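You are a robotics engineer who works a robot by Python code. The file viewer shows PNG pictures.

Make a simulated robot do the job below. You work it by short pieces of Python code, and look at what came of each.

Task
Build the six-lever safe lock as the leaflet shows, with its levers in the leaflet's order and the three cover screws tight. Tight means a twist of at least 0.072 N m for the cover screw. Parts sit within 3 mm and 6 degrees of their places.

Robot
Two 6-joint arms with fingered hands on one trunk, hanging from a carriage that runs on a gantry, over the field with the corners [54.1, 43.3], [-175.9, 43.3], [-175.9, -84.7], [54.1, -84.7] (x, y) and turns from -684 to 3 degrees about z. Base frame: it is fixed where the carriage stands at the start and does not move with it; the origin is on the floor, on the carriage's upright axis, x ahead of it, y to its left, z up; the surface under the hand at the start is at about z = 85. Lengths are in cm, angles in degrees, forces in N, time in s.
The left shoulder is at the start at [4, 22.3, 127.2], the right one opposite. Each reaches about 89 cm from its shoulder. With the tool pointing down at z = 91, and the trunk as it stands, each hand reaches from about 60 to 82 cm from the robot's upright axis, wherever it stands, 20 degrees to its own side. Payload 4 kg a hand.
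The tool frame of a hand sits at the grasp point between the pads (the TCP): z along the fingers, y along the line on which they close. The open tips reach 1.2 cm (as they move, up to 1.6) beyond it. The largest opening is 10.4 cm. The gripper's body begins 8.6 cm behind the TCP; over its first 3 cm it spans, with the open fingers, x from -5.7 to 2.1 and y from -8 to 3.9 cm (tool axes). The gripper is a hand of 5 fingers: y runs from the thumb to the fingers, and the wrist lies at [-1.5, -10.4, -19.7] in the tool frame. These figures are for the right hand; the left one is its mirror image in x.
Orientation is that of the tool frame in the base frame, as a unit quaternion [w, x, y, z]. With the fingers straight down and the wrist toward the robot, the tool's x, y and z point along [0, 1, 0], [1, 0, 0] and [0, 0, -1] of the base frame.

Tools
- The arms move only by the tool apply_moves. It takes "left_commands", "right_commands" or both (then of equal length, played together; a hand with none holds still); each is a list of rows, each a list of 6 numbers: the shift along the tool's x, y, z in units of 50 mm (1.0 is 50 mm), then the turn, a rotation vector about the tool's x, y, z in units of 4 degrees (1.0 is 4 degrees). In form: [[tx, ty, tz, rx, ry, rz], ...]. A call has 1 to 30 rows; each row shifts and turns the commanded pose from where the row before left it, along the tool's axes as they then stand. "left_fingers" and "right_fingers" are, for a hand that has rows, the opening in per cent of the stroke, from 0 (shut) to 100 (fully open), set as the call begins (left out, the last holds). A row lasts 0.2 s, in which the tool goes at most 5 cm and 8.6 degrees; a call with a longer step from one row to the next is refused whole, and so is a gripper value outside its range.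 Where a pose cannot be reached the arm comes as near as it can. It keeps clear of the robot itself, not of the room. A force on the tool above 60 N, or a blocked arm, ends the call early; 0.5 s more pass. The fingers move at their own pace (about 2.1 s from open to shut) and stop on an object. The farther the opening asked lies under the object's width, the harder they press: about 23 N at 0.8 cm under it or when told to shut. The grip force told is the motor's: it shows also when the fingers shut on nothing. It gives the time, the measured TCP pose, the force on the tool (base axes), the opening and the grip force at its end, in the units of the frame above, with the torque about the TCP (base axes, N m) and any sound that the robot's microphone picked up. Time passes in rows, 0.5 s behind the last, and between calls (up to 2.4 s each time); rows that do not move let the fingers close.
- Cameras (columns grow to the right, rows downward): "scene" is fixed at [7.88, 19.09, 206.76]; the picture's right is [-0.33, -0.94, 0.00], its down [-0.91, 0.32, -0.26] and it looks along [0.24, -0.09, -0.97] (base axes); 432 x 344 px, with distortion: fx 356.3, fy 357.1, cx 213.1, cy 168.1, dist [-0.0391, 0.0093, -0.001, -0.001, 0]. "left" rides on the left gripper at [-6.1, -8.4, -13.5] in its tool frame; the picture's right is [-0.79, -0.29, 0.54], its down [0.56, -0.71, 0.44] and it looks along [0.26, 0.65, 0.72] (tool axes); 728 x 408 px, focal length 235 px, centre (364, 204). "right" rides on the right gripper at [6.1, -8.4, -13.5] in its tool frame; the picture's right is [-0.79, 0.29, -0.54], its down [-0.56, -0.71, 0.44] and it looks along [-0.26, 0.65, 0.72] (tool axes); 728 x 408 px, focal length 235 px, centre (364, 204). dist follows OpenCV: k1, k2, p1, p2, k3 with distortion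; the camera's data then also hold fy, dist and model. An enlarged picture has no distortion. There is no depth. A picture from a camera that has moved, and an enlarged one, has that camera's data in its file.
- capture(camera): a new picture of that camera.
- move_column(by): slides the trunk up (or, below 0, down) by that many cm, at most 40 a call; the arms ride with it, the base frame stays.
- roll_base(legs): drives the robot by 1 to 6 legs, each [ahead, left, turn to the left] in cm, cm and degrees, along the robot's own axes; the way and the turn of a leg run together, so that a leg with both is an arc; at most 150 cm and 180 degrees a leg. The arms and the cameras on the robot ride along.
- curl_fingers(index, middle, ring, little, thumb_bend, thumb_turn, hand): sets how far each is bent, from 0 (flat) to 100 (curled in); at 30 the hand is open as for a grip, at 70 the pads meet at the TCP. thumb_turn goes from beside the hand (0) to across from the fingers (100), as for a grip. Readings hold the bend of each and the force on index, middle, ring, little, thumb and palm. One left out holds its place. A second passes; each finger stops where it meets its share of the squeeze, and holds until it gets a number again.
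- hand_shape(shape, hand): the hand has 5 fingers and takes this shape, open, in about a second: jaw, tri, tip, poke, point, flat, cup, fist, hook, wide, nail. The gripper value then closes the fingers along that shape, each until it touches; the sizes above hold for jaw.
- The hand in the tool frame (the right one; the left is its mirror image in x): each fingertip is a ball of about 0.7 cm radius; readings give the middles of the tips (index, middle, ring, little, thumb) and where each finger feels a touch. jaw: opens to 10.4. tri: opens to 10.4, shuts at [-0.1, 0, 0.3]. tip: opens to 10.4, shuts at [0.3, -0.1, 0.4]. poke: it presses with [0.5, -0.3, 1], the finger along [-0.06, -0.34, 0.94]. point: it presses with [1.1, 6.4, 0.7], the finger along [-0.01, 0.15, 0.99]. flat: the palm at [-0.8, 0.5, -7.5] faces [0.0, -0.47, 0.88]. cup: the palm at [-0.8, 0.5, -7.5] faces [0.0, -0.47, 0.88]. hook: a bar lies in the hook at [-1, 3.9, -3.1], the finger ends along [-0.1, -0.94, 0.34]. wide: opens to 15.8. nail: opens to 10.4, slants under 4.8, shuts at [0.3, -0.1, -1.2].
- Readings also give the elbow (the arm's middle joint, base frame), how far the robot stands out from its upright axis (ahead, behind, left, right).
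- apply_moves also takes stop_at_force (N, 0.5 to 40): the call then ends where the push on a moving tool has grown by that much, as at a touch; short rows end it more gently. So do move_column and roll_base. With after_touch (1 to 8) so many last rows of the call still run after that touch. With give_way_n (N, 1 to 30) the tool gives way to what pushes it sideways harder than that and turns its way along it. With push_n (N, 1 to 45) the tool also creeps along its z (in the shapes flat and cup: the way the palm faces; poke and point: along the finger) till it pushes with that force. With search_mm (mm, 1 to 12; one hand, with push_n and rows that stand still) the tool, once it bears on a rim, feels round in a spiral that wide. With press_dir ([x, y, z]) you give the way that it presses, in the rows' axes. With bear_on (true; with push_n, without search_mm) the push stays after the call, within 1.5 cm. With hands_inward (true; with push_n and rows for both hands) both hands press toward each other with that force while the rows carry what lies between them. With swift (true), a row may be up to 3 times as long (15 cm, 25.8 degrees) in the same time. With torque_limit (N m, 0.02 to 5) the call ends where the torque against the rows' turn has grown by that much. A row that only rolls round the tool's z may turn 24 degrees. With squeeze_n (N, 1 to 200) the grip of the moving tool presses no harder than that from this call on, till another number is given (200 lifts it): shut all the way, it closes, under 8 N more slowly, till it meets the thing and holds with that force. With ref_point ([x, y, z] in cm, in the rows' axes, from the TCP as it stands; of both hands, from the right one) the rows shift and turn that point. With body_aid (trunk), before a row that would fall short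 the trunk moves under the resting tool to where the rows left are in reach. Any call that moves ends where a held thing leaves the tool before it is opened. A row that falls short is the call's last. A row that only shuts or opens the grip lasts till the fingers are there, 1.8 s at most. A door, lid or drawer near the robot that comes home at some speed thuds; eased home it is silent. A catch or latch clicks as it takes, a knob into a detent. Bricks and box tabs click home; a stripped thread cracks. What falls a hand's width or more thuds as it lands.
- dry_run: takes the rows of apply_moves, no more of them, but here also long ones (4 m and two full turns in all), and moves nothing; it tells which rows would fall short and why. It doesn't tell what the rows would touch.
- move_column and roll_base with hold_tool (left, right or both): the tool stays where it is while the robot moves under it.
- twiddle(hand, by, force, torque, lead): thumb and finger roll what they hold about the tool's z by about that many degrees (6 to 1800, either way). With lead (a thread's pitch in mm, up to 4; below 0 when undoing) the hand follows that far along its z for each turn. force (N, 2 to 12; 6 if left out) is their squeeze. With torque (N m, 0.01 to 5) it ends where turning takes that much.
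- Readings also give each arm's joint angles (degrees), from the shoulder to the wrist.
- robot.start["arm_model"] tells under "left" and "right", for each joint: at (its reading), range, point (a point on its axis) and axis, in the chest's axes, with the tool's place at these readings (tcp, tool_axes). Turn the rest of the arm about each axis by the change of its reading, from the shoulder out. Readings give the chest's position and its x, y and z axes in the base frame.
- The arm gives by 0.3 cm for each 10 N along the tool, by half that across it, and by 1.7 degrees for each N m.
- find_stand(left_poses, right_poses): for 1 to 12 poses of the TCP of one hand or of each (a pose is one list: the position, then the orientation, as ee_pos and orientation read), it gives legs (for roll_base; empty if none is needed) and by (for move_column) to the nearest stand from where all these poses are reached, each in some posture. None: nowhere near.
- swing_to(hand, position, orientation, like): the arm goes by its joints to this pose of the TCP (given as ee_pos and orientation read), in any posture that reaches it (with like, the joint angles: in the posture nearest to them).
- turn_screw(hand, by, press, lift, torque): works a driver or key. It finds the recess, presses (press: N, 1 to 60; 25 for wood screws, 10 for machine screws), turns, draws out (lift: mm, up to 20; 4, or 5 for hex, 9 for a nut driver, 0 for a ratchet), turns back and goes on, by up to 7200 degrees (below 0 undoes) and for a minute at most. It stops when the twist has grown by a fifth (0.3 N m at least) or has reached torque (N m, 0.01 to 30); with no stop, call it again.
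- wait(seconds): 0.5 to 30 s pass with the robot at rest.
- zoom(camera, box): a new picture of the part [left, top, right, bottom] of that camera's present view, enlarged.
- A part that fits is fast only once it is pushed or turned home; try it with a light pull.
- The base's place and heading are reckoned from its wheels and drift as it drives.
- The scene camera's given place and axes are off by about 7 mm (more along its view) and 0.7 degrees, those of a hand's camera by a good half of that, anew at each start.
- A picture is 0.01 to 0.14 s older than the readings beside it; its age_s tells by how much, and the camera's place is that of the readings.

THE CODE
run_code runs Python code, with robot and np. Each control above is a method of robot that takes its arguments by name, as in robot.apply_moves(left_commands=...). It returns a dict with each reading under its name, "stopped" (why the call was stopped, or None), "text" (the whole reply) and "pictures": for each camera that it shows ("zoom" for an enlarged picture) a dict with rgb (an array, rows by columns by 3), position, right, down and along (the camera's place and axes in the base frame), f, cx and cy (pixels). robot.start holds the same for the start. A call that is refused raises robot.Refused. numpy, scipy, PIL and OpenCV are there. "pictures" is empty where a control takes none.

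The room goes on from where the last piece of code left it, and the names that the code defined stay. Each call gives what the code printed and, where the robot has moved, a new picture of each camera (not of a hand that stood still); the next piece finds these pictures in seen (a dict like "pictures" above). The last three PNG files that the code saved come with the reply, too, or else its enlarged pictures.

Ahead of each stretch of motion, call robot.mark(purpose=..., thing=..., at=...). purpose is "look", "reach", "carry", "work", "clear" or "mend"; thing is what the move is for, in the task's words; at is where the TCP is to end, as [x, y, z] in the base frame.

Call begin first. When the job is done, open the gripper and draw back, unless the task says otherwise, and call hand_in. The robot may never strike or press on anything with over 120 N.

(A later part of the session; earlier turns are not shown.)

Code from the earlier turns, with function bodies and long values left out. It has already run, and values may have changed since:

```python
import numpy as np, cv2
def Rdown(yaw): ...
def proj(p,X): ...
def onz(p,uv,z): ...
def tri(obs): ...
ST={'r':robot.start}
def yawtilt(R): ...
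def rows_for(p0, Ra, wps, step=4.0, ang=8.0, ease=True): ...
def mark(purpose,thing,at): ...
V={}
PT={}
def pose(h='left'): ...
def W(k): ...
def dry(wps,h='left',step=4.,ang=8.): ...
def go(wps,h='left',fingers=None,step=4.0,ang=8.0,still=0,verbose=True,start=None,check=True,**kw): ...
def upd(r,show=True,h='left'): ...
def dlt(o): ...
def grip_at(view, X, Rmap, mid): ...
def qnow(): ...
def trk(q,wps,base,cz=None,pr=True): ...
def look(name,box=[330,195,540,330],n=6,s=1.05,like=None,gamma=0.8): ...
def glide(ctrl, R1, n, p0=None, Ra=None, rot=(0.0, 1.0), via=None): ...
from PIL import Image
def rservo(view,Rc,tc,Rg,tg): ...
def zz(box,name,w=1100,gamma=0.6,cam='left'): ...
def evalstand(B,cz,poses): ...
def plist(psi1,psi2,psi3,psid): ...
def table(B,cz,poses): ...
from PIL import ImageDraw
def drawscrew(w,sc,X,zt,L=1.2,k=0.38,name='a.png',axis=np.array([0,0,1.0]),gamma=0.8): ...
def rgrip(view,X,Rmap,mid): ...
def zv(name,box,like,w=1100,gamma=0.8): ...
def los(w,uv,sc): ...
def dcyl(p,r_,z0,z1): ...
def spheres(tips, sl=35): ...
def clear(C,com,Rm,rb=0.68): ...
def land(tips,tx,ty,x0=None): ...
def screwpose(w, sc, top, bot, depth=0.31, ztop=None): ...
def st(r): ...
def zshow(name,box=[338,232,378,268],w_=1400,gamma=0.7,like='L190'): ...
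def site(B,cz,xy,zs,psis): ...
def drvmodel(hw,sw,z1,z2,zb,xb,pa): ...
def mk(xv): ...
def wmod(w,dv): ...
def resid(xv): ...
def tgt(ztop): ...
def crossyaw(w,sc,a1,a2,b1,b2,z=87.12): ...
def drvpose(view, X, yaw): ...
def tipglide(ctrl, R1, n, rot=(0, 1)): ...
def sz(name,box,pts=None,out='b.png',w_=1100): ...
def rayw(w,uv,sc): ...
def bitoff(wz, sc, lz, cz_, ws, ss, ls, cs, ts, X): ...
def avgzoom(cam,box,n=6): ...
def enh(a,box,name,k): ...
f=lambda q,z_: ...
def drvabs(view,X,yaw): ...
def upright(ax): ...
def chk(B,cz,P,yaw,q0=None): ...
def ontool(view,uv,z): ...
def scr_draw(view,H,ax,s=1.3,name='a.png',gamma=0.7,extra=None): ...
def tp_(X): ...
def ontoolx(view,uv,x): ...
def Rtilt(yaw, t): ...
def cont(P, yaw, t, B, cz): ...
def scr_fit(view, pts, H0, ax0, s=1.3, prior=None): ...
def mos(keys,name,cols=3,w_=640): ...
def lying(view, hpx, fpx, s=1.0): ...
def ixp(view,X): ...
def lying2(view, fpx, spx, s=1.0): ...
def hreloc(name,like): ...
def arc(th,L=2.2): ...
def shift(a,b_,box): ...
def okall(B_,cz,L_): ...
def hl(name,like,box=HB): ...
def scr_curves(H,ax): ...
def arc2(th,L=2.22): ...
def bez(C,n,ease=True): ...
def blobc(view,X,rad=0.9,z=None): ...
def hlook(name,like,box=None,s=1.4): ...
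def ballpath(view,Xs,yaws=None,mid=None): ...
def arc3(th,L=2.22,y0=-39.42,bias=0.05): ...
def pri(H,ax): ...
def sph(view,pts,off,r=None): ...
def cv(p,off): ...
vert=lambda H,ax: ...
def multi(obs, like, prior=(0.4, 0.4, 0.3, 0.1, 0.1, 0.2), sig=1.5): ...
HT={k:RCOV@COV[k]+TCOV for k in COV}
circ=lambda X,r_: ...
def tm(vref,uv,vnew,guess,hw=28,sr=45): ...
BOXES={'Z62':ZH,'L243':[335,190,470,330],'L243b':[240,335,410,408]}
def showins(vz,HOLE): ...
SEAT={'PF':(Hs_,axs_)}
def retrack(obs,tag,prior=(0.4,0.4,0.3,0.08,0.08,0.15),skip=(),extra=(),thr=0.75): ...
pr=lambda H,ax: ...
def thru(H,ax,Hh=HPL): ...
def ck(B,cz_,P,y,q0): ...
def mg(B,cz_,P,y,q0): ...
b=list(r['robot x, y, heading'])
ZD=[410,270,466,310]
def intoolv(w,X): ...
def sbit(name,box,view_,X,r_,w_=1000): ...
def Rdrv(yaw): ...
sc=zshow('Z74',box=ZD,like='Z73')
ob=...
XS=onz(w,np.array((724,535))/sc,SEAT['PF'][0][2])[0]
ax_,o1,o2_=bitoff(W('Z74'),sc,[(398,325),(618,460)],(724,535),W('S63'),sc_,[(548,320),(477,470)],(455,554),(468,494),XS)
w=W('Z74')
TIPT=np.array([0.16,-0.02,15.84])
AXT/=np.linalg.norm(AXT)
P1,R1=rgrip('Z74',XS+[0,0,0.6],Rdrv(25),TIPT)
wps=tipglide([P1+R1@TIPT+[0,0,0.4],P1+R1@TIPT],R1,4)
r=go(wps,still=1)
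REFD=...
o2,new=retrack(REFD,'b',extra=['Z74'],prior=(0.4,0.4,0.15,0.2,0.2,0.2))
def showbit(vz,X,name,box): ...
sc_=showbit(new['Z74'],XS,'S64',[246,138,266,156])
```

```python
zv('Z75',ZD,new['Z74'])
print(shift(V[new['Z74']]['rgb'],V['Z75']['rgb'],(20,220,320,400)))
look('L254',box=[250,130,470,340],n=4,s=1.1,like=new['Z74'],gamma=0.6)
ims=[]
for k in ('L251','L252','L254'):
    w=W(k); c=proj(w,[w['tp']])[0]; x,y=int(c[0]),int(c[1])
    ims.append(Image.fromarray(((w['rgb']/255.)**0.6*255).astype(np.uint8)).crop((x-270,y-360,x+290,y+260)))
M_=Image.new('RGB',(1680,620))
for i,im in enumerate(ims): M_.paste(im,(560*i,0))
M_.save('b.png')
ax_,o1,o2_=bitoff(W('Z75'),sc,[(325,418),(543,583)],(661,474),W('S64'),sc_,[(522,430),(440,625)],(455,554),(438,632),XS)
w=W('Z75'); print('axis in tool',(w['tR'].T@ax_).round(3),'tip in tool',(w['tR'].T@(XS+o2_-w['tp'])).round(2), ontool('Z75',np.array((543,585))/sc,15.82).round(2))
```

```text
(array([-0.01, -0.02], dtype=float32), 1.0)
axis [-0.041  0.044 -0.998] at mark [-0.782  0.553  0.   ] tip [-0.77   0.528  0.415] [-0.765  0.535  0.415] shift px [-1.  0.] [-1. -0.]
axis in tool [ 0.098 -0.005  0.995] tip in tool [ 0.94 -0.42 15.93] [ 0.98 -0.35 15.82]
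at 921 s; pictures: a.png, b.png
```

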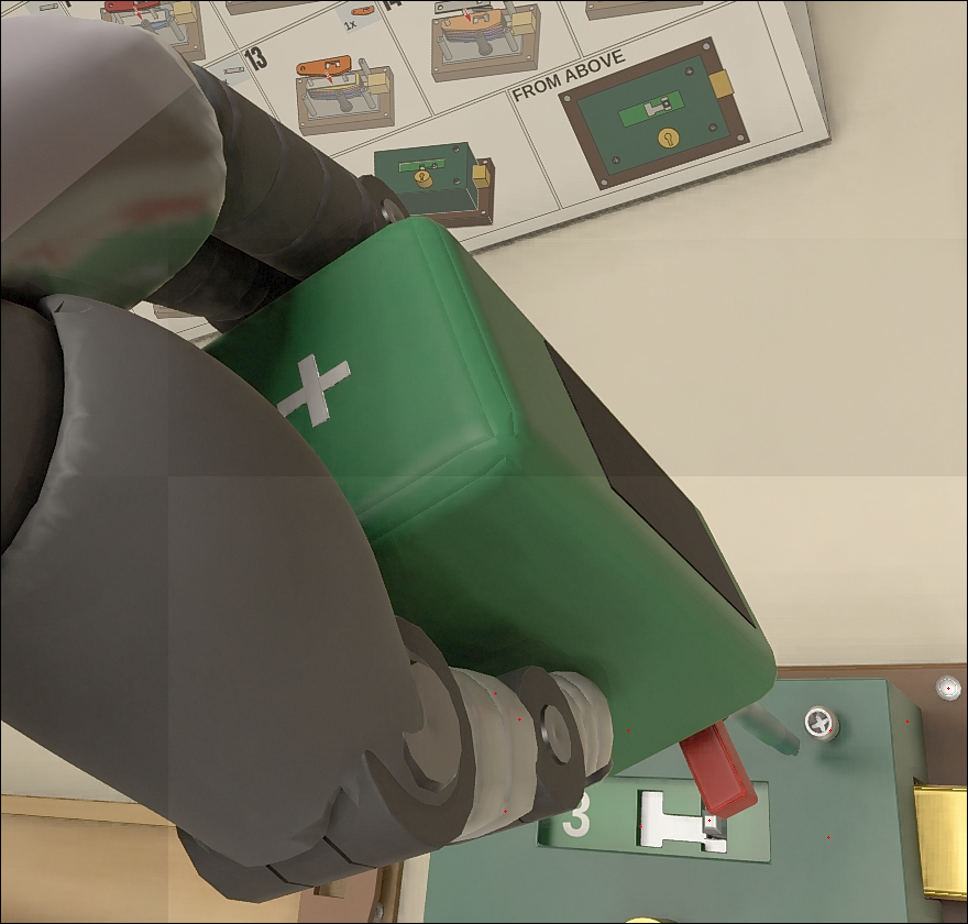

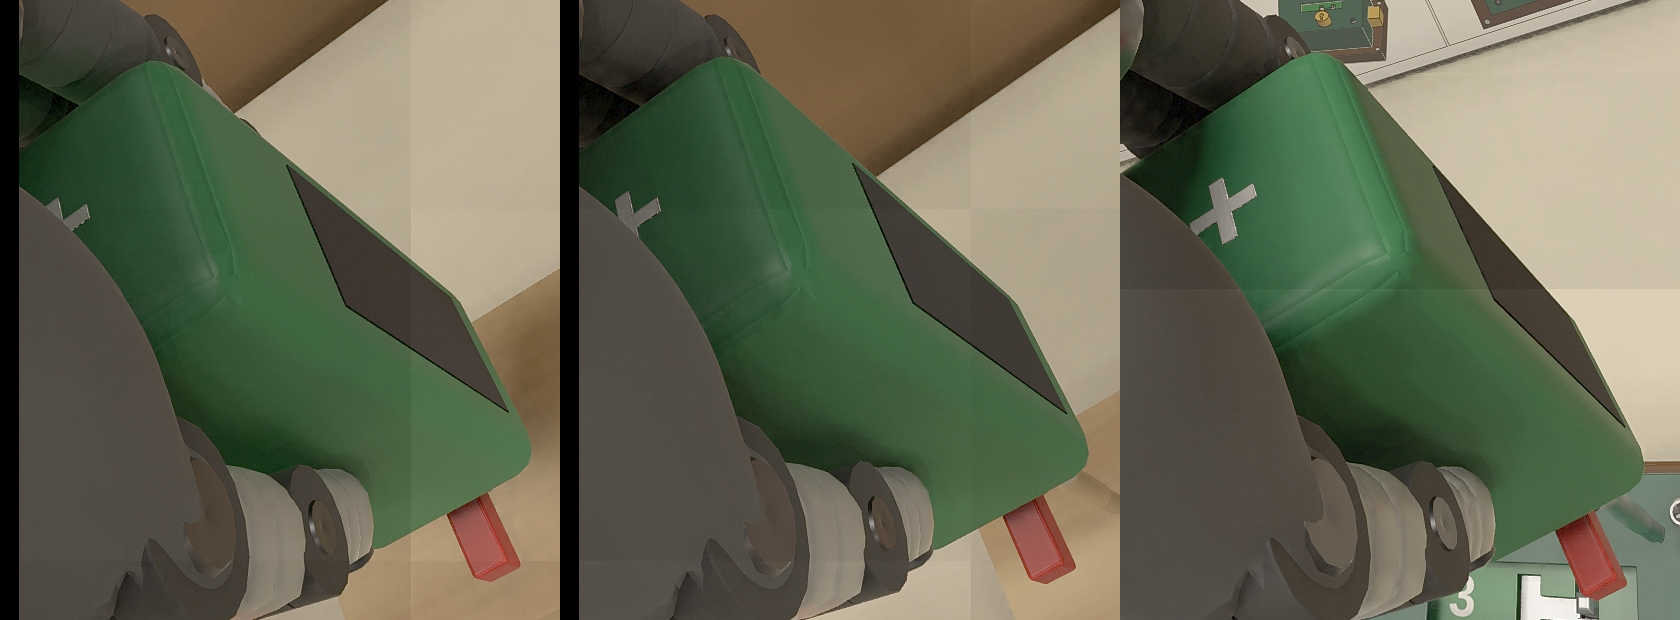

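```python
TIPT=np.array([0.95,-0.4,15.85]); AXT=np.array([0.098,-0.005,1.0]); AXT/=np.linalg.norm(AXT)
P1,R1=grip_at('Z73',PT['rkhG']+[0,0,1.5],Rdrv(-1),TIPT); p,R=pose(); T1=P1+R1@TIPT; T0=p+R@TIPT; print(T0,T1)
wps=tipglide([T0+[0,0,3.5],T0+[6,-8,3],T1+[0,0,2.5],T1],R1,17)
trk(qnow(),wps,b); print(dry(wps)['text'][:60])
mark('mend','electric screwdriver',P1)
r=go(wps,still=1); st(r)
look('L255',box=BOXES['L250'],n=4,s=0.9,like='Z73',gamma=0.7); Image.open('a.png').save('c.png')
w=W('L255'); print(w['tp'],{k:(proj(w,[PT[k]])[0]*0.9).round(0).tolist() for k in PT if k.startswith('rk')})
ZD=[405,275,461,315]
zv('Z76',ZD,'Z73'); sc_=showbit('Z76',PT['rkhG'],'S65',[308,51,328,68])
```

```text
[35.404 -5.709 93.597] [ 60.119 -39.3    93.907]
q [ 31.  16.  46. -19. -54.  68.] margin 23 J2min 16 err 0.00 ymax 20 maxstep 8
every row is in reach
left fingertips at the last pose, as n
t=925.1 stop=None pos=[60.42, -38.69, 109.87] ypr=[-0.6 -0.4 -6. ] F=[0.5, 0.6, -3.3] open=3.14 grip=23.3
  | left_touch: [[-0.81, 1.87, 0.4], [1.02, 1.85, 0.34], -, -, [-0.01, -2.28, 0.28]]
  | stops so far: 1
[[-0.73, 2.35, 0.43], [1.03, 2.17, 0.56]] [-0.08, -2.87, 0.32] [11.5, 10.3, 0.1, 0.0, 21.7, 0.0] [[-0.81, 1.87, 0.4], [1.02, 1.85, 0.34], None, None, [-0.01, -2.28, 0.28]] [58.0, 58.0, 100.0, 100.0, 57.0, 100.0]
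[ 60.016 -38.874 109.795] {'rktNL': [384.0, 792.0], 'rktFL': [310.0, 590.0], 'rktNR': [959.0, 530.0], 'rktFR': [785.0, 345.0], 'rkbNL': [442.0, 799.0], 'rkbNR': [923.0, 583.0], 'rkbFL': [371.0, 623.0], 'rkhG': [475.0, 622.0], 'rkhR': [708.0, 506.0], 'rkscr': [534.0, 938.0], 'rkred': [697.0, 333.0]}
tip-head [-0.05 -0.19  1.54] axis [ 0.002 -0.005 -1.   ]
at 925 s; pictures: scene, left, c.png, a.png, b.png
```

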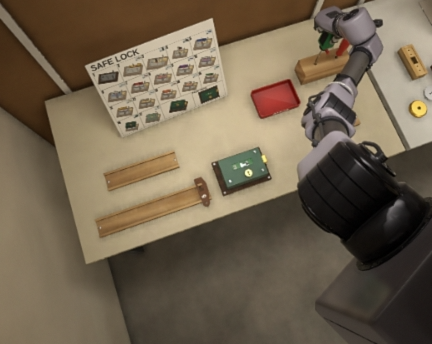

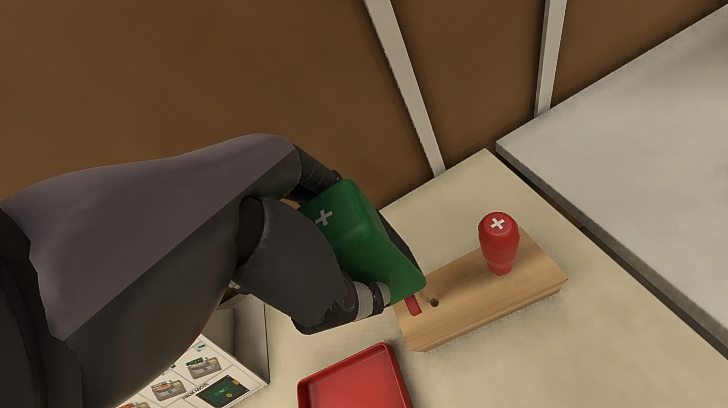

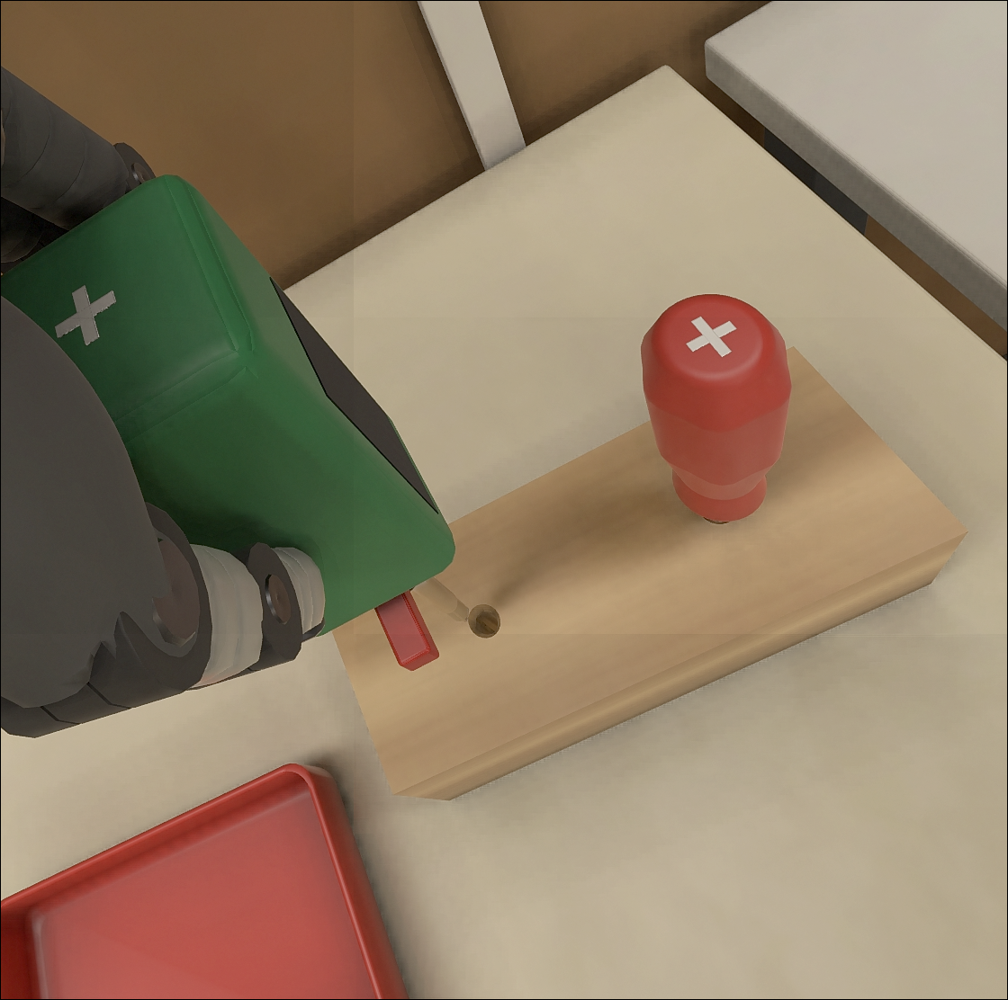

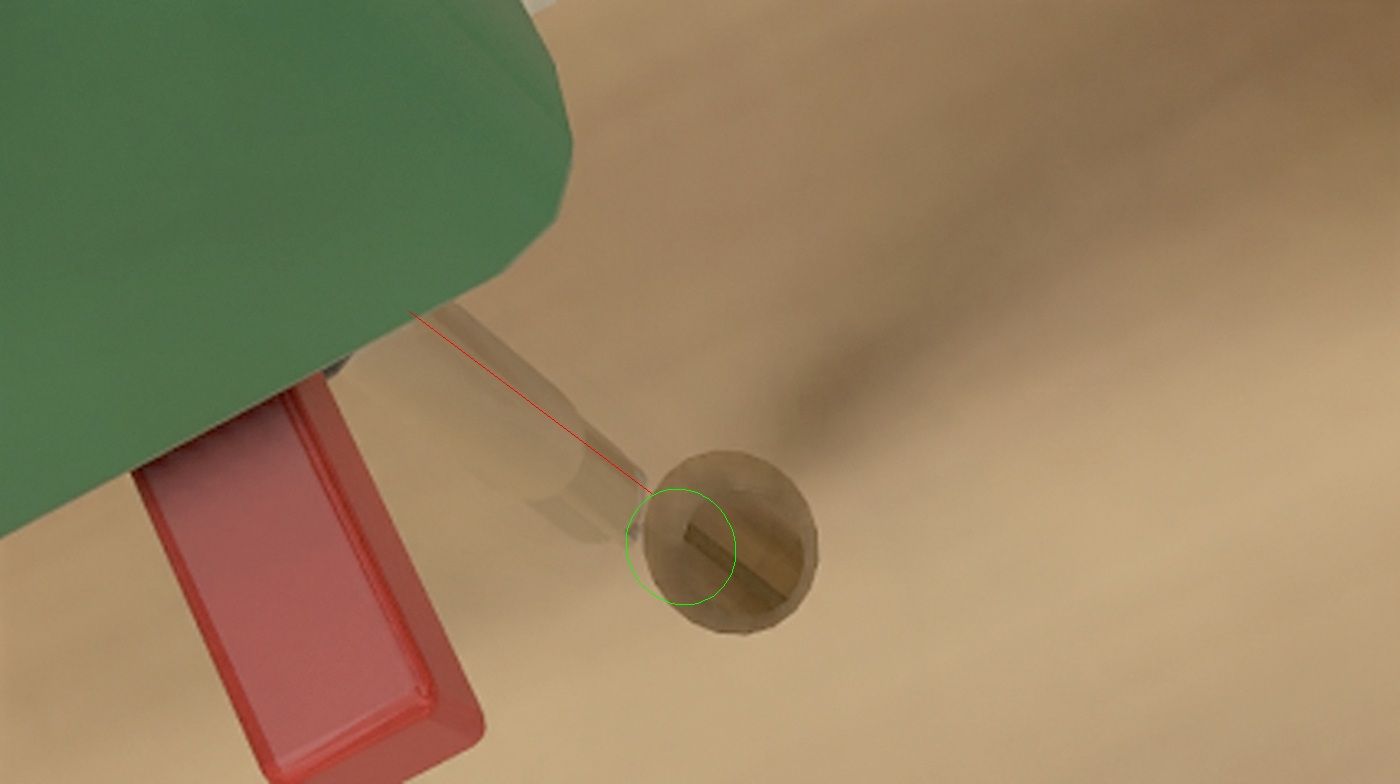

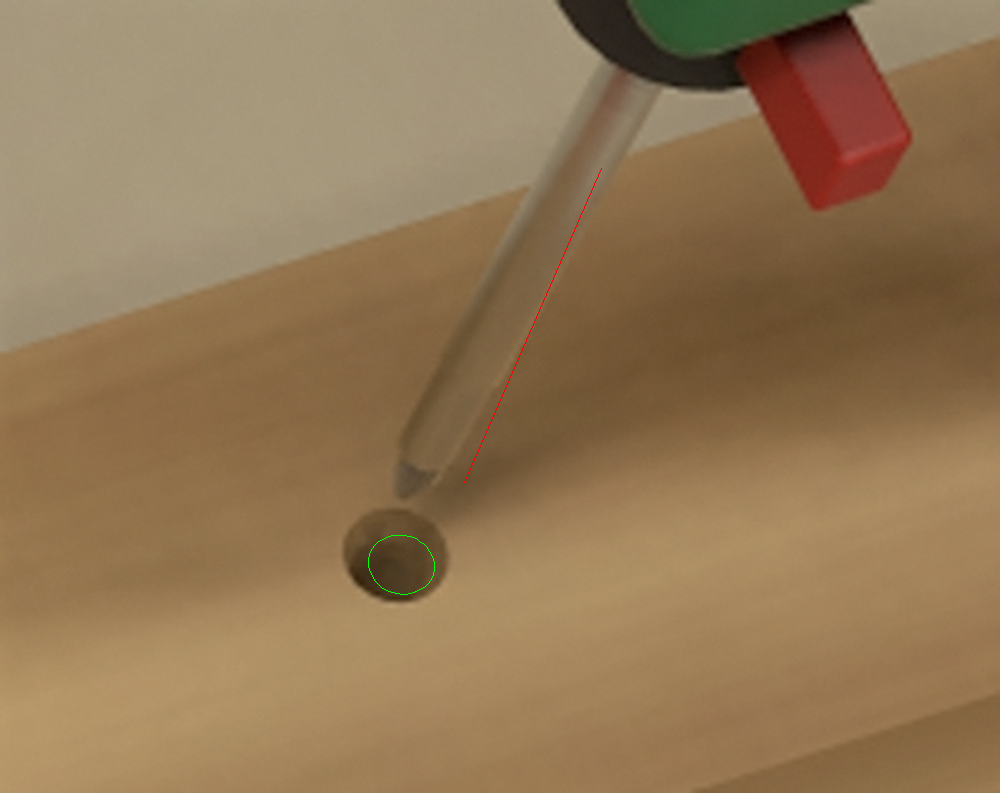

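```python
ob=[('L255',PT[k],np.array(v,float)/0.9) for k,v in {'rktNL':(394,793),'rktFR':(794,346),'rkbNL':(450,799),'rkbNR':(933,582),'rktNR':(968,531),'rkred':(711,336)}.items()]+[('Z76',PT['rkhG'],np.array((731,542))/sc)]
multi(ob,'Z73',prior=(0.5,0.5,0.2,0.3,0.3,0.4),sig=2)
ax_,o1,o2_=bitoff(W('Z76'),sc,[(398,340),(615,505)],(731,542),W('S65'),sc_,[(628,80),(420,465)],(397,554),(408,488),PT['rkhG'])
w=W('Z76'); print(w['tp'],'axis in tool',(w['tR'].T@ax_).round(3),'tip in tool',(w['tR'].T@(PT['rkhG']+o2_-w['tp'])).round(2))
```

```text
multi [-0.191  0.16   0.162  0.066  0.213 -0.027] res [-0.3 -0.4  0.3 -0.8  0.2 -0.2 -1.5  1.2  1.1 -0.6 -0.1 -0.6 -0.2  1.6]
axis [ 0.002  0.006 -1.   ] at mark [0.032 0.305 0.   ] tip [0.026 0.296 1.379] [0.029 0.298 1.379] shift px [-1.  7.] [ 4. 11.]
[ 60.143 -38.667 109.975] axis in tool [ 0.106 -0.004  0.994] tip in tool [ 1.23 -0.42 16.16]
at 925 s; pictures: none, as the robot has not moved
```

```python
p,R=pose()
r=go([(p+[-0.02,-0.22,-0.3],R,5),(p+[-0.03,-0.28,-0.65],R,5),(p+[-0.03,-0.28,-0.9],R,5)])
r=upd(robot.move_column(by=-6.95,stop_at_force=4)); st(r); print(r['chest position'])
look('L256',box=BOXES['L250'],n=4,s=0.9,like='L255',gamma=0.7)
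w=W('L256'); print(w['tp'],{k:(proj(w,[PT[k]])[0]*0.9).round(0).tolist() for k in PT if k.startswith('rk')})
sc_=sz('S66',[300,25,350,85],pts=[PT['rkhG']],out='b.png',w_=800)
```

```text
t=926.2 stop=None pos=[60.24, -39.07, 109.0] ypr=[-0.6 -0.4 -6. ] F=[0.6, -0.5, -2.5] open=3.14 grip=23.2
  | left_touch: [[-0.82, 1.94, 0.35], [1.02, 1.88, 0.45], -, -, [0.01, -2.31, 0.38]]
  | stops so far: 1
t=931.0 stop=None pos=[60.37, -39.07, 102.11] ypr=[-1.1 -0.4 -5.8] F=[-0.4, -0.2, -0.3] open=3.14 grip=22.8
  | left_touch: [[-0.89, 1.91, 0.38], [1.0, 1.76, 0.39], -, -, [0.09, -2.41, 0.33]]
  | stops so far: 1
[[-0.73, 2.35, 0.43], [1.09, 2.23, 0.4]] [-0.08, -2.87, 0.32] [11.0, 10.7, 0.0, 0.0, 22.2, 0.0] [[-0.89, 1.91, 0.38], [1.0, 1.76, 0.39], None, None, [0.09, -2.41, 0.33]] [58.0, 58.0, 100.0, 100.0, 57.0, 100.0]
[-11.69, -5.9, 155.51]
[ 60.226 -38.757 102.464] {'rktNL': [303.0, 788.0], 'rktFL': [226.0, 544.0], 'rktNR': [1029.0, 441.0], 'rktFR': [800.0, 230.0], 'rkbNL': [389.0, 796.0], 'rkbNR': [971.0, 525.0], 'rkbFL': [311.0, 590.0], 'rkhG': [419.0, 577.0], 'rkhR': [706.0, 426.0], 'rkscr': [493.0, 967.0], 'rkred': [687.0, 120.0]}
at 931 s; pictures: scene, right, left, a.png, b.png
```

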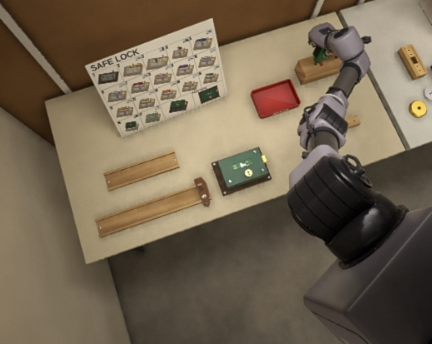

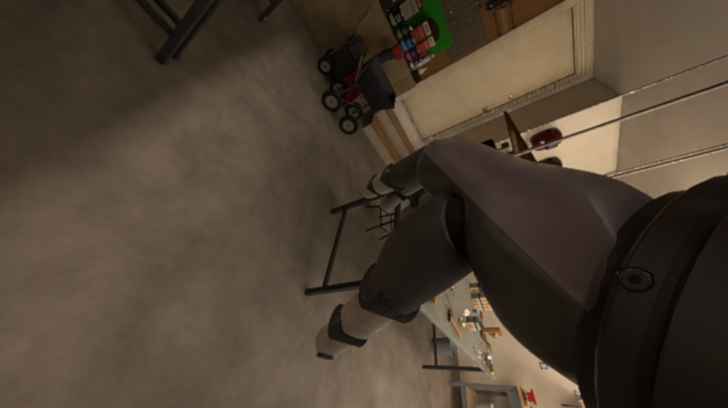

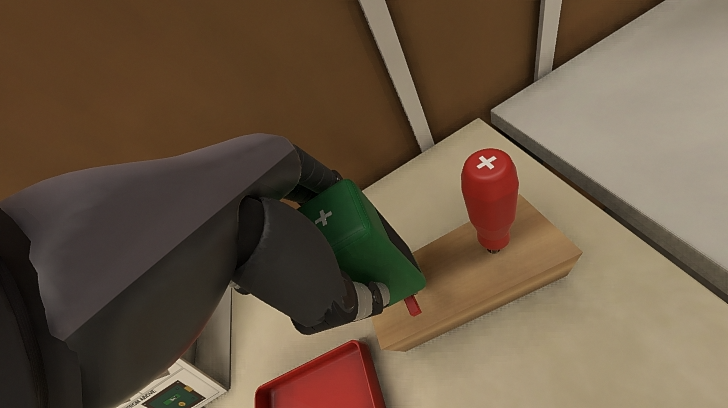

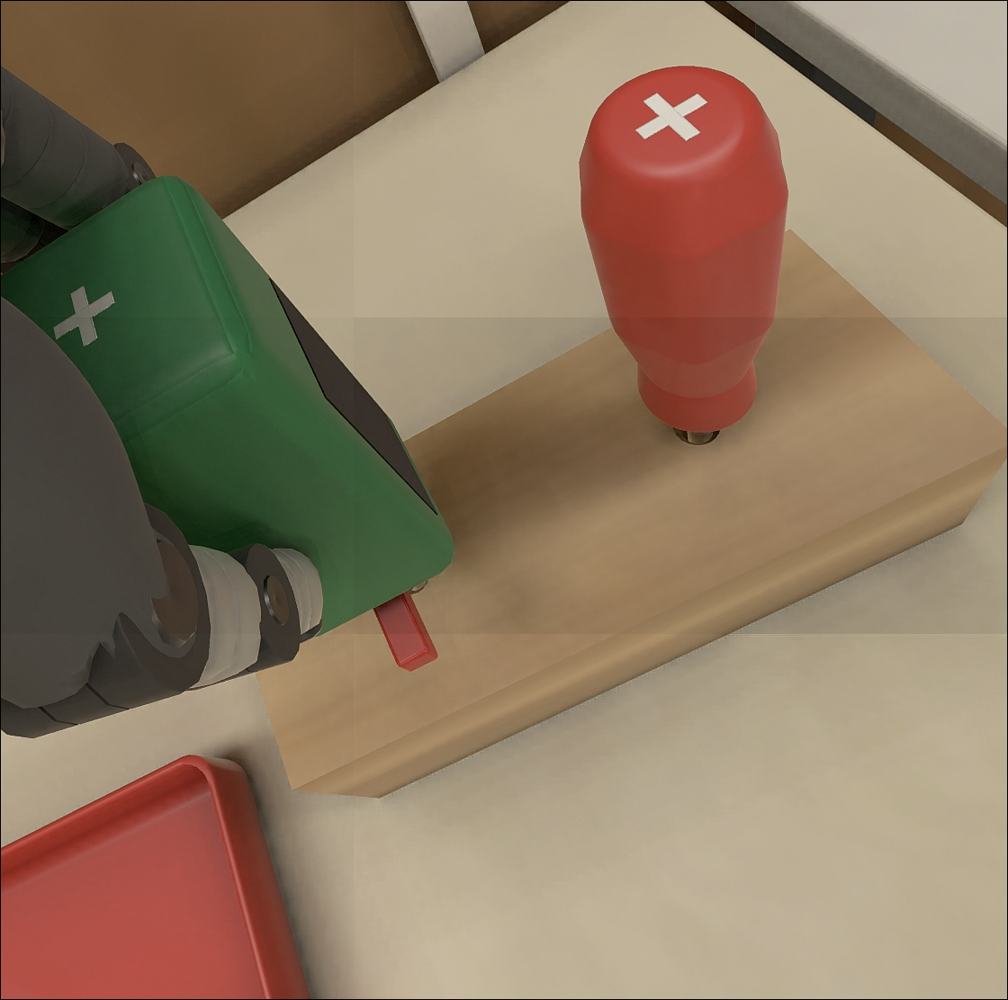

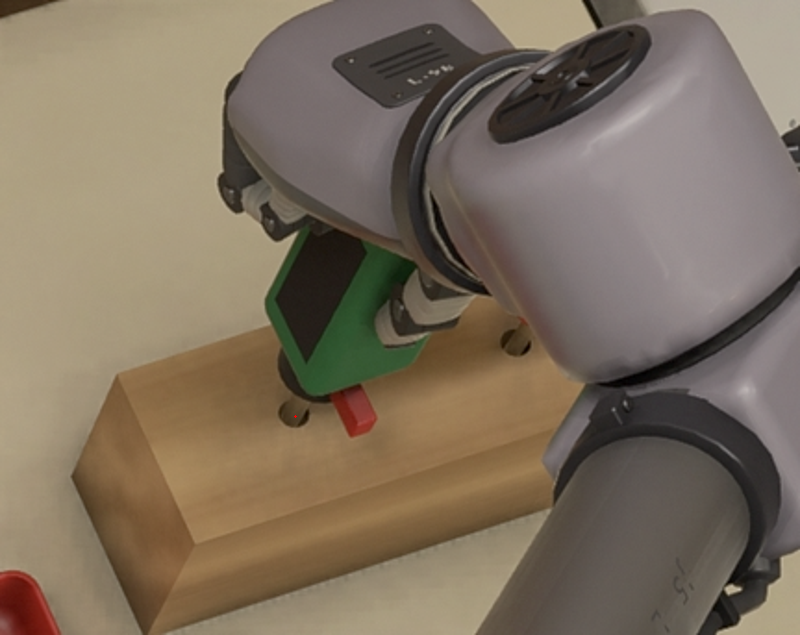

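```python
ob=[('L256',PT[k],np.array(v,float)/0.9) for k,v in {'rktNL':(293,789),'rktFR':(791,229),'rkbNL':(380,798),'rkbNR':(962,524),'rkred':(671,117)}.items()]
multi(ob,'L255',prior=(0.4,0.4,0.2,0.2,0.2,0.3),sig=2); w=W('L256'); print(w['tp'],(w['tp']+w['tR']@np.array([1.15,-0.42,15.9])).round(2))
DAX=np.array([59.75,-39.4,103.05])
P1,R1=rgrip('L256',DAX,Rdown(-1),np.array([0.0,-0.25,0])); p,R=pose(); print(P1-p)
wps=[(p,R,5)]*3+glide([P1],R1,4)
mark('mend','electric screwdriver',P1)
rows=[[0]*6]*3+rows_for(p,R,glide([P1],R1,4),5,8)
print(np.round(rows,2))
r=upd(robot.apply_moves(left_commands=[list(map(float,x)) for x in rows]+[[0]*6],left_fingers=60)); st(r)
look('L257',box=BOXES['L250'],n=4,s=0.9,like='L256',gamma=0.7)
w=W('L257'); print(w['tp'],{k:(proj(w,[PT[k]])[0]*0.9).round(0).tolist() for k in PT if k.startswith('rk')})
```

```text
multi [-0.236 -0.039 -0.029 -0.003  0.207 -0.142] res [ 0.1  0.2 -0.3  0.2  0.4 -1.1  0.4  0.4 -0.1  0.1]
[ 60.181 -38.956 102.273] [ 59.82 -39.4   86.34]
[-0.183 -0.449  0.776]
[[ 0.    0.    0.    0.    0.    0.  ]
 [ 0.    0.    0.    0.    0.    0.  ]
 [ 0.    0.    0.    0.    0.    0.  ]
 [-0.02 -0.01 -0.03  0.01  0.26 -0.01]
 [-0.03 -0.01 -0.05  0.02  0.45 -0.02]
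 [-0.03 -0.01 -0.05  0.02  0.45 -0.02]
 [-0.02 -0.01 -0.03  0.01  0.26 -0.01]]
t=934.2 stop=None pos=[60.24, -39.42, 102.91] ypr=[-0.6 -0.2 -0.2] F=[0.1, 0.1, -1.2] open=6.16 grip=0.0
  | stops so far: 1
[[-0.89, 3.82, 0.37], [1.03, 3.86, 0.34]] [0.0, -3.94, 0.29] [0.0, 0.0, 0.1, 0.0, 0.0, 0.0] None [46.0, 46.0, 95.0, 96.0, 47.0, 100.0]
[ 59.852 -39.354 102.849] {'rktNL': [324.0, 766.0], 'rktFL': [246.0, 533.0], 'rktNR': [1044.0, 405.0], 'rktFR': [806.0, 195.0], 'rkbNL': [421.0, 769.0], 'rkbNR': [1005.0, 486.0], 'rkbFL': [342.0, 571.0], 'rkhG': [430.0, 560.0], 'rkhR': [711.0, 401.0], 'rkscr': [521.0, 934.0], 'rkred': [617.0, 119.0]}
at 934 s; pictures: scene, left, a.png
```

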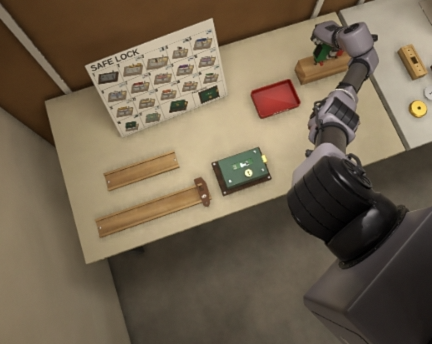

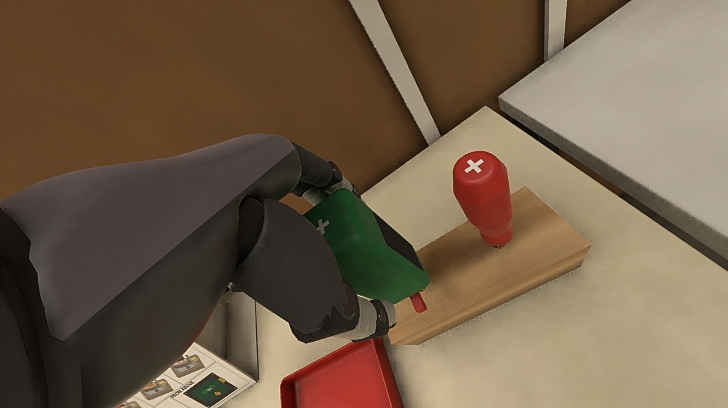

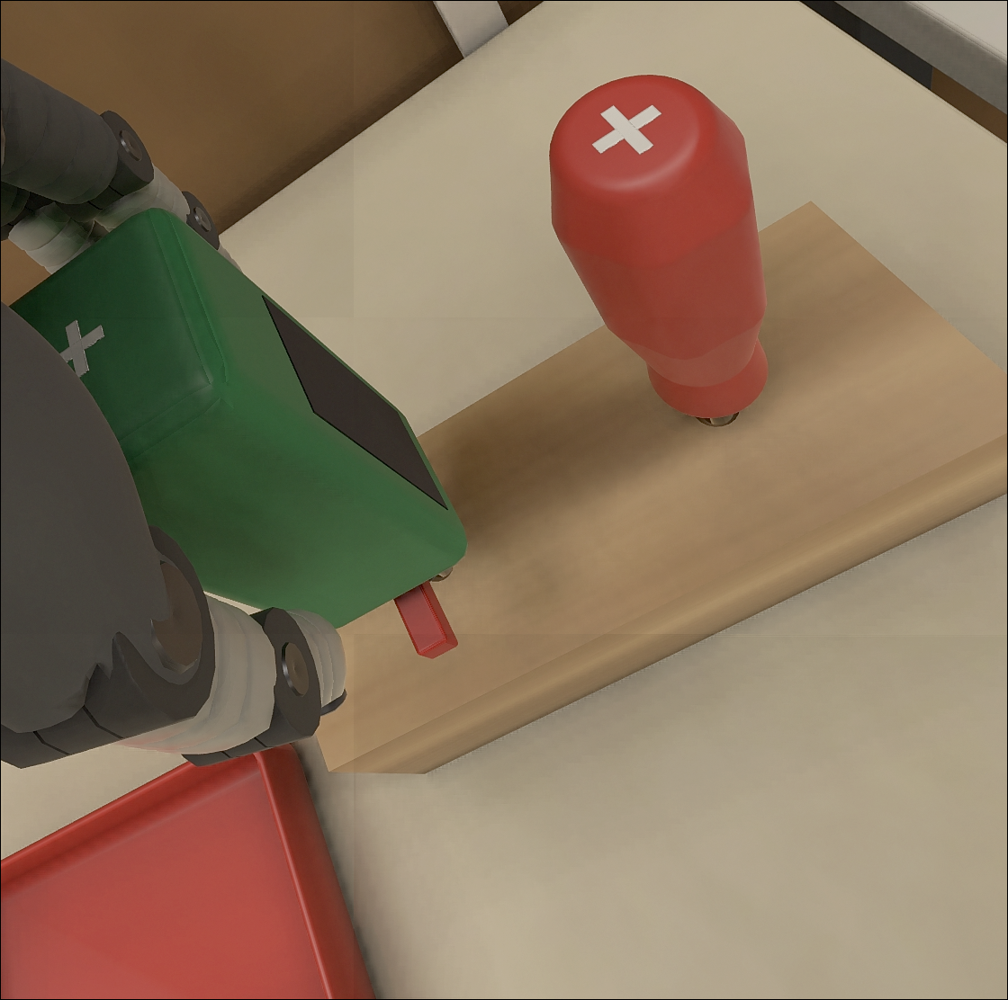

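```python
ob=[('L257',PT[k],np.array(v,float)/0.9) for k,v in {'rktNL':(328,771),'rktFR':(811,200),'rkbNL':(426,773),'rkred':(626,130)}.items()]
multi(ob,'L256',prior=(0.4,0.4,0.2,0.2,0.2,0.3),sig=2); w=W('L257'); print(w['tp'],yawtilt(w['tR']))
print(tri([(W('L249'),np.array((374,551.))),(W('L250'),np.array((43,327))/0.9)]))
for nm,a_,b__ in (('pTN',(537,589),(297,403)),('pTF',(485,487),(242,277)),('pBN',(610,637),(443,499))):
    X=tri([(W('L249'),np.array(a_,float)),(W('L250'),np.array(b__)/0.9)]); print(nm,X)
for z in (107.6,107.8): c=onz(w,np.array((78,349))/0.9,z)[0]; print(c.round(2),intoolv(w,c).round(2))
for a_,z in (((314,412),104.3),((263,295),104.3),((448,509),97.7)): print(onz(w,np.array(a_)/0.9,z)[0].round(2))
```

```text
multi [-0.086 -0.025  0.111  0.018  0.273 -0.089] res [ 1.2  0.3  0.3  0.4 -1.4  0.1 -0.4 -0.5]
[ 60.002 -39.34  102.988] [-0.831 -0.066 -0.007]
(array([ 59.484, -39.682, 107.951]), [0.08419169876806123, 0.0841916987680652])
pTN (array([ 58.261, -41.646, 104.786]), [0.00046737713410459336, 0.00046737713409990706])
pTF (array([ 60.794, -41.705, 104.935]), [0.011572135157152746, 0.011572135157129583])
pBN (array([ 58.386, -41.606,  98.413]), [0.00754153602981171, 0.007541536029802604])
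[ 60.22 -39.65 107.6 ] [-0.31  0.23 -4.61]
[ 60.03 -39.78 107.8 ] [-0.44  0.04 -4.81]
[ 58.98 -41.7  104.3 ]
[ 61.68 -41.71 104.3 ]
[ 58.94 -41.57  97.7 ]
at 934 s; pictures: none, as the robot has not moved
```

```python
cs=[onz(w,np.array(a_)/0.9,z)[0] for a_,z in (((314,412),104.8),((263,295),104.9),((448,509),98.42))]; print(np.round(cs,2))
top=onz(w,np.array((78,349))/0.9,107.92)[0]; bot=np.array([59.77,-39.3,86.05]); axd=(bot-top)/np.linalg.norm(bot-top); print(top,axd)
DAX=top+axd*(107.92-103.05); print(DAX)
Rg=upright(axd).T@Rdown(-1); print(Rg[:,2])
P1,R1=rgrip('L257',DAX,Rg,np.array([0.0,-0.25,0])); p,R=pose(); print(P1-p)
r=go(glide([P1],R1,3),still=1); st(r)
look('L258',box=BOXES['L250'],n=4,s=0.9,like='L257',gamma=0.7)
w=W('L258'); print(w['tp'],{k:(proj(w,[PT[k]])[0]*0.9).round(0).tolist() for k in PT if k.startswith('rk')},proj(w,[top])[0]*0.9)
```

```text
[[ 58.69 -41.85 104.8 ]
 [ 61.19 -41.9  104.9 ]
 [ 58.67 -41.72  98.42]]
[ 59.913 -39.862 107.92 ] [-0.007  0.026 -1.   ]
[ 59.881 -39.737 103.052]
[-0.007  0.026 -1.   ]
[ 0.13  -0.401  0.062]
t=935.4 stop=None pos=[60.35, -39.86, 102.97] ypr=[-0.6  0.   1.3] F=[0.5, 2.3, 0.6] open=6.16 grip=0.0
  | left_touch: [-, -, [2.05, -0.35, -3.91], -, -]
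  | stops so far: 1
[[-0.89, 3.82, 0.37], [1.03, 3.86, 0.34]] [0.0, -3.94, 0.29] [0.0, 0.0, 2.6, 0.0, 0.1, 0.0] [None, None, [2.05, -0.35, -3.91], None, None] [46.0, 46.0, 95.0, 96.0, 47.0, 100.0]
[ 60.231 -39.636 103.052] {'rktNL': [334.0, 779.0], 'rktFL': [254.0, 543.0], 'rktNR': [1058.0, 416.0], 'rktFR': [815.0, 200.0], 'rkbNL': [433.0, 776.0], 'rkbNR': [1022.0, 492.0], 'rkbFL': [352.0, 577.0], 'rkhG': [438.0, 572.0], 'rkhR': [719.0, 411.0], 'rkscr': [534.0, 942.0], 'rkred': [612.0, 148.0]} [ 62.879 378.679]
at 935 s; pictures: scene, left, a.png
```

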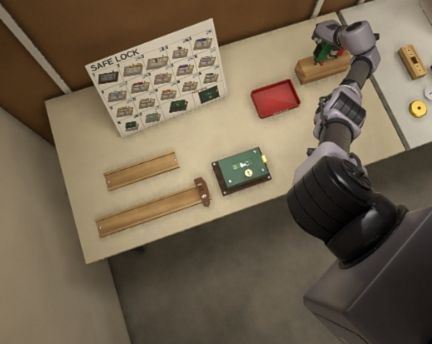

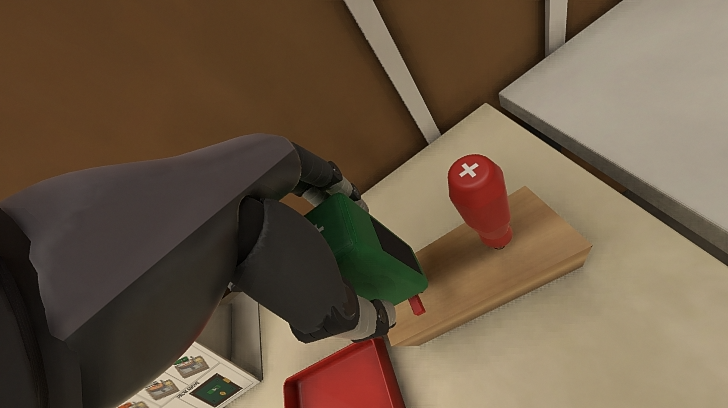

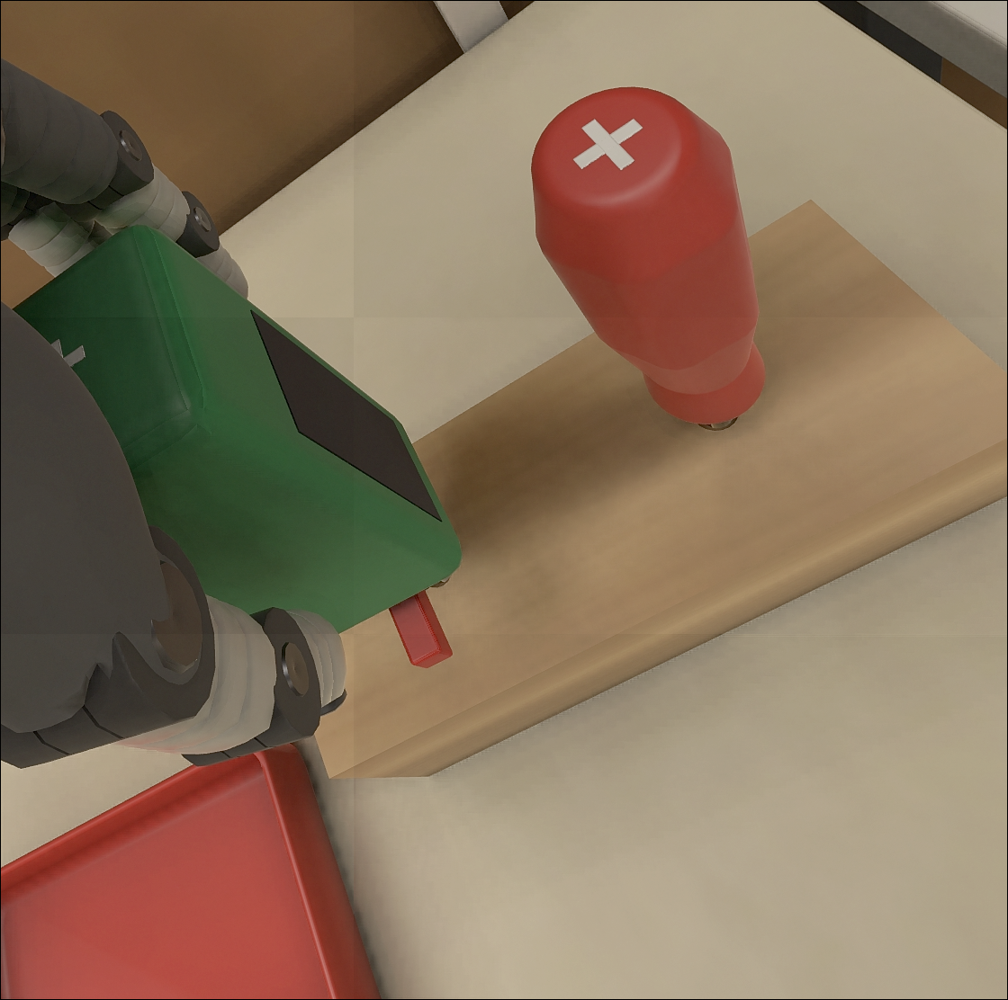

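```python
ob=[('L258',PT[k],np.array(v,float)/0.9) for k,v in {'rktNL':(331,778),'rktFR':(811,199),'rkbNL':(430,776),'rkred':(607,144)}.items()]
multi(ob,'L257',prior=(0.4,0.4,0.2,0.2,0.2,0.3),sig=2); w=W('L258'); print(w['tp'],yawtilt(w['tR']))
cs=[intoolv(w,onz(w,np.array(a_)/0.9,z)[0]) for a_,z in (((299,432),104.8),((251,310),104.9),((442,522),98.42))]; print(np.round(cs,2))
r=upd(robot.apply_moves(left_commands=[[0]*6]*4,left_fingers=0,squeeze_n=200)); st(r); print(r['left_wrist_torque'])
look('L259',box=BOXES['L250'],n=4,s=0.9,like='L258',gamma=0.7)
```

```text
multi [-0.133 -0.056  0.028 -0.076  0.223 -0.16 ] res [-0.1  0.1  0.3 -0.5  0.2 -0.4 -0.2  0.4]
[ 60.184 -39.667 102.97 ] [-0.877  0.193  1.354]
[[-2.19 -1.48 -1.88]
 [-2.25  1.04 -1.99]
 [-2.17 -1.5   4.5 ]]
t=937.5 stop=None pos=[60.35, -39.88, 102.93] ypr=[-0.6  0.1  1.2] F=[-0.09, 2.69, 0.52] open=3.29 grip=22.8
  | left_touch: [[-0.78, 1.98, 0.45], [1.0, 1.93, 0.39], [2.03, -0.42, -4.17], -, [-0.05, -2.26, 0.3]]
  | stops so far: 1
[[-0.82, 2.3, 0.48], [0.95, 2.27, 0.43]] [0.1, -2.84, 0.26] [10.8, 10.5, 3.0, 0.0, 22.1, 0.0] [[-0.78, 1.98, 0.45], [1.0, 1.93, 0.39], [2.03, -0.42, -4.17], None, [-0.05, -2.26, 0.3]] [57.0, 58.0, 98.0, 100.0, 57.0, 100.0]
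[-0.2, 0.04, 0.01]
at 937 s; pictures: scene, left, a.png
```

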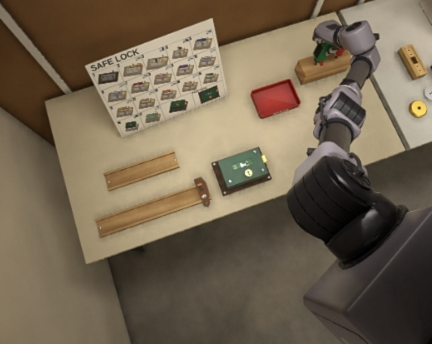

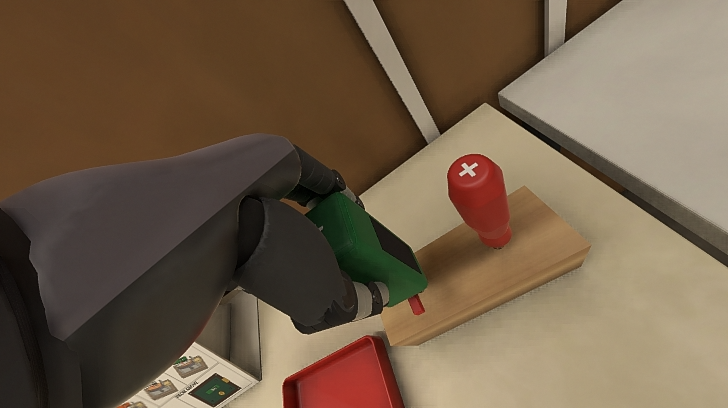

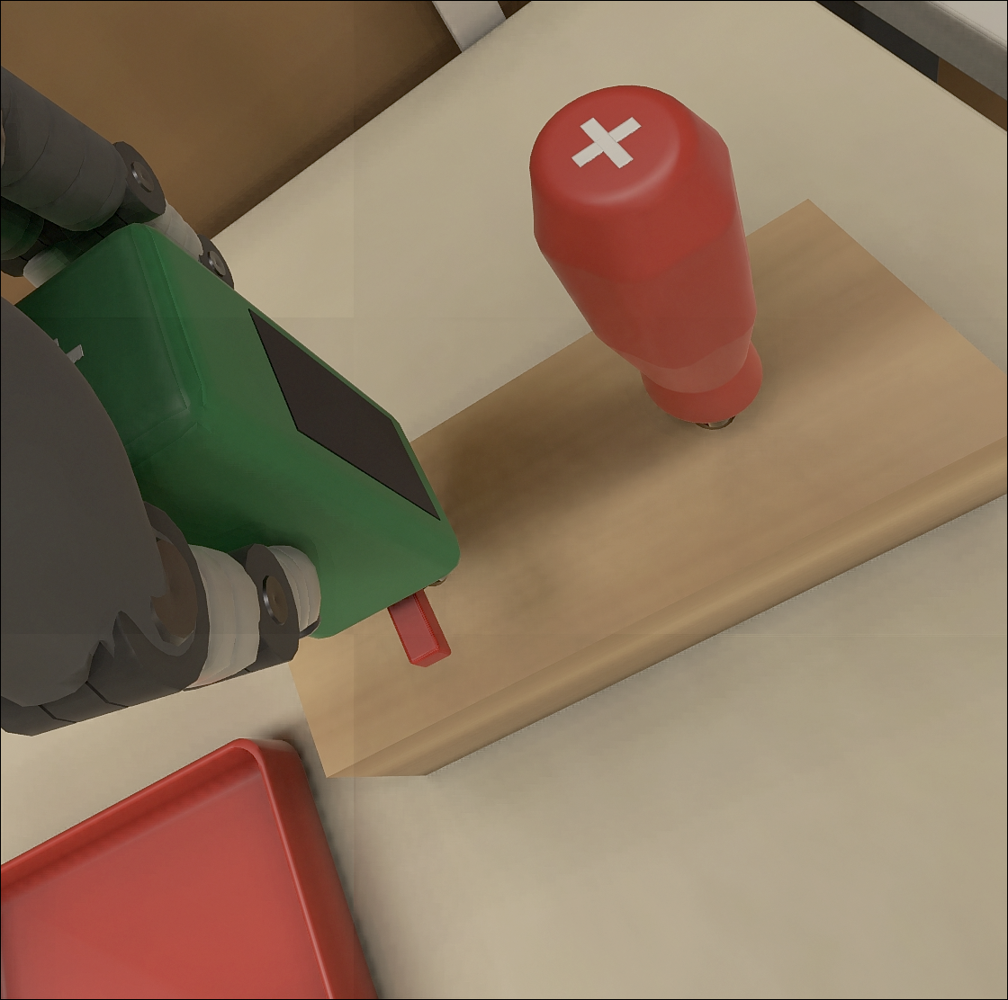

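```python
PRACK3,RRACK3=pose(); CZRACK=ST['r']['chest position'][2]
mark('carry','electric screwdriver',PRACK3+[0,0,7])
r=upd(robot.move_column(by=6.9)); st(r); print(r['chest position'])
look('L260',box=BOXES['L250'],n=4,s=0.9,like='L258',gamma=0.7); Image.open('a.png').save('c.png')
w=W('L260'); print(w['tp'],{k:(proj(w,[PT[k]])[0]*0.9).round(0).tolist() for k in PT if k.startswith('rk')})
TIPT=np.array([0.0,-0.2,16.87]); AXT=np.array([0.01,0,1.0])
ZD=[408,275,464,315]; BOXES['Z77']=ZD
zv('Z77',ZD,'L258'); sc_=showbit('Z77',PT['rkhG'],'S67',[308,51,328,68])
```

```text
t=938.9 stop=None pos=[60.2, -39.82, 109.76] ypr=[-0.7  0.1  1.4] F=[-0.1, 0.1, -3.0] open=3.23 grip=23.0
  | left_touch: [[-0.81, 1.95, 0.38], [0.98, 1.83, 0.38], -, -, [0.05, -2.27, 0.35]]
  | stops so far: 1
[[-0.82, 2.3, 0.48], [0.97, 2.38, 0.44]] [0.14, -2.77, 0.29] [10.4, 10.5, 0.4, 0.1, 21.1, 0.1] [[-0.81, 1.95, 0.38], [0.98, 1.83, 0.38], None, None, [0.05, -2.27, 0.35]] [57.0, 57.0, 100.0, 100.0, 57.0, 100.0]
[-11.53, -5.83, 162.42]
[ 60.149 -39.812 109.733] {'rktNL': [424.0, 777.0], 'rktFL': [344.0, 577.0], 'rktNR': [1012.0, 490.0], 'rktFR': [819.0, 301.0], 'rkbNL': [495.0, 775.0], 'rkbNR': [990.0, 539.0], 'rkbFL': [416.0, 602.0], 'rkhG': [507.0, 605.0], 'rkhR': [742.0, 476.0], 'rkscr': [589.0, 913.0], 'rkred': [678.0, 321.0]}
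tip-head [ 0.13 -0.05  0.48] axis [-0.002  0.034 -0.999]
at 939 s; pictures: scene, right, left, c.png, a.png, b.png
```

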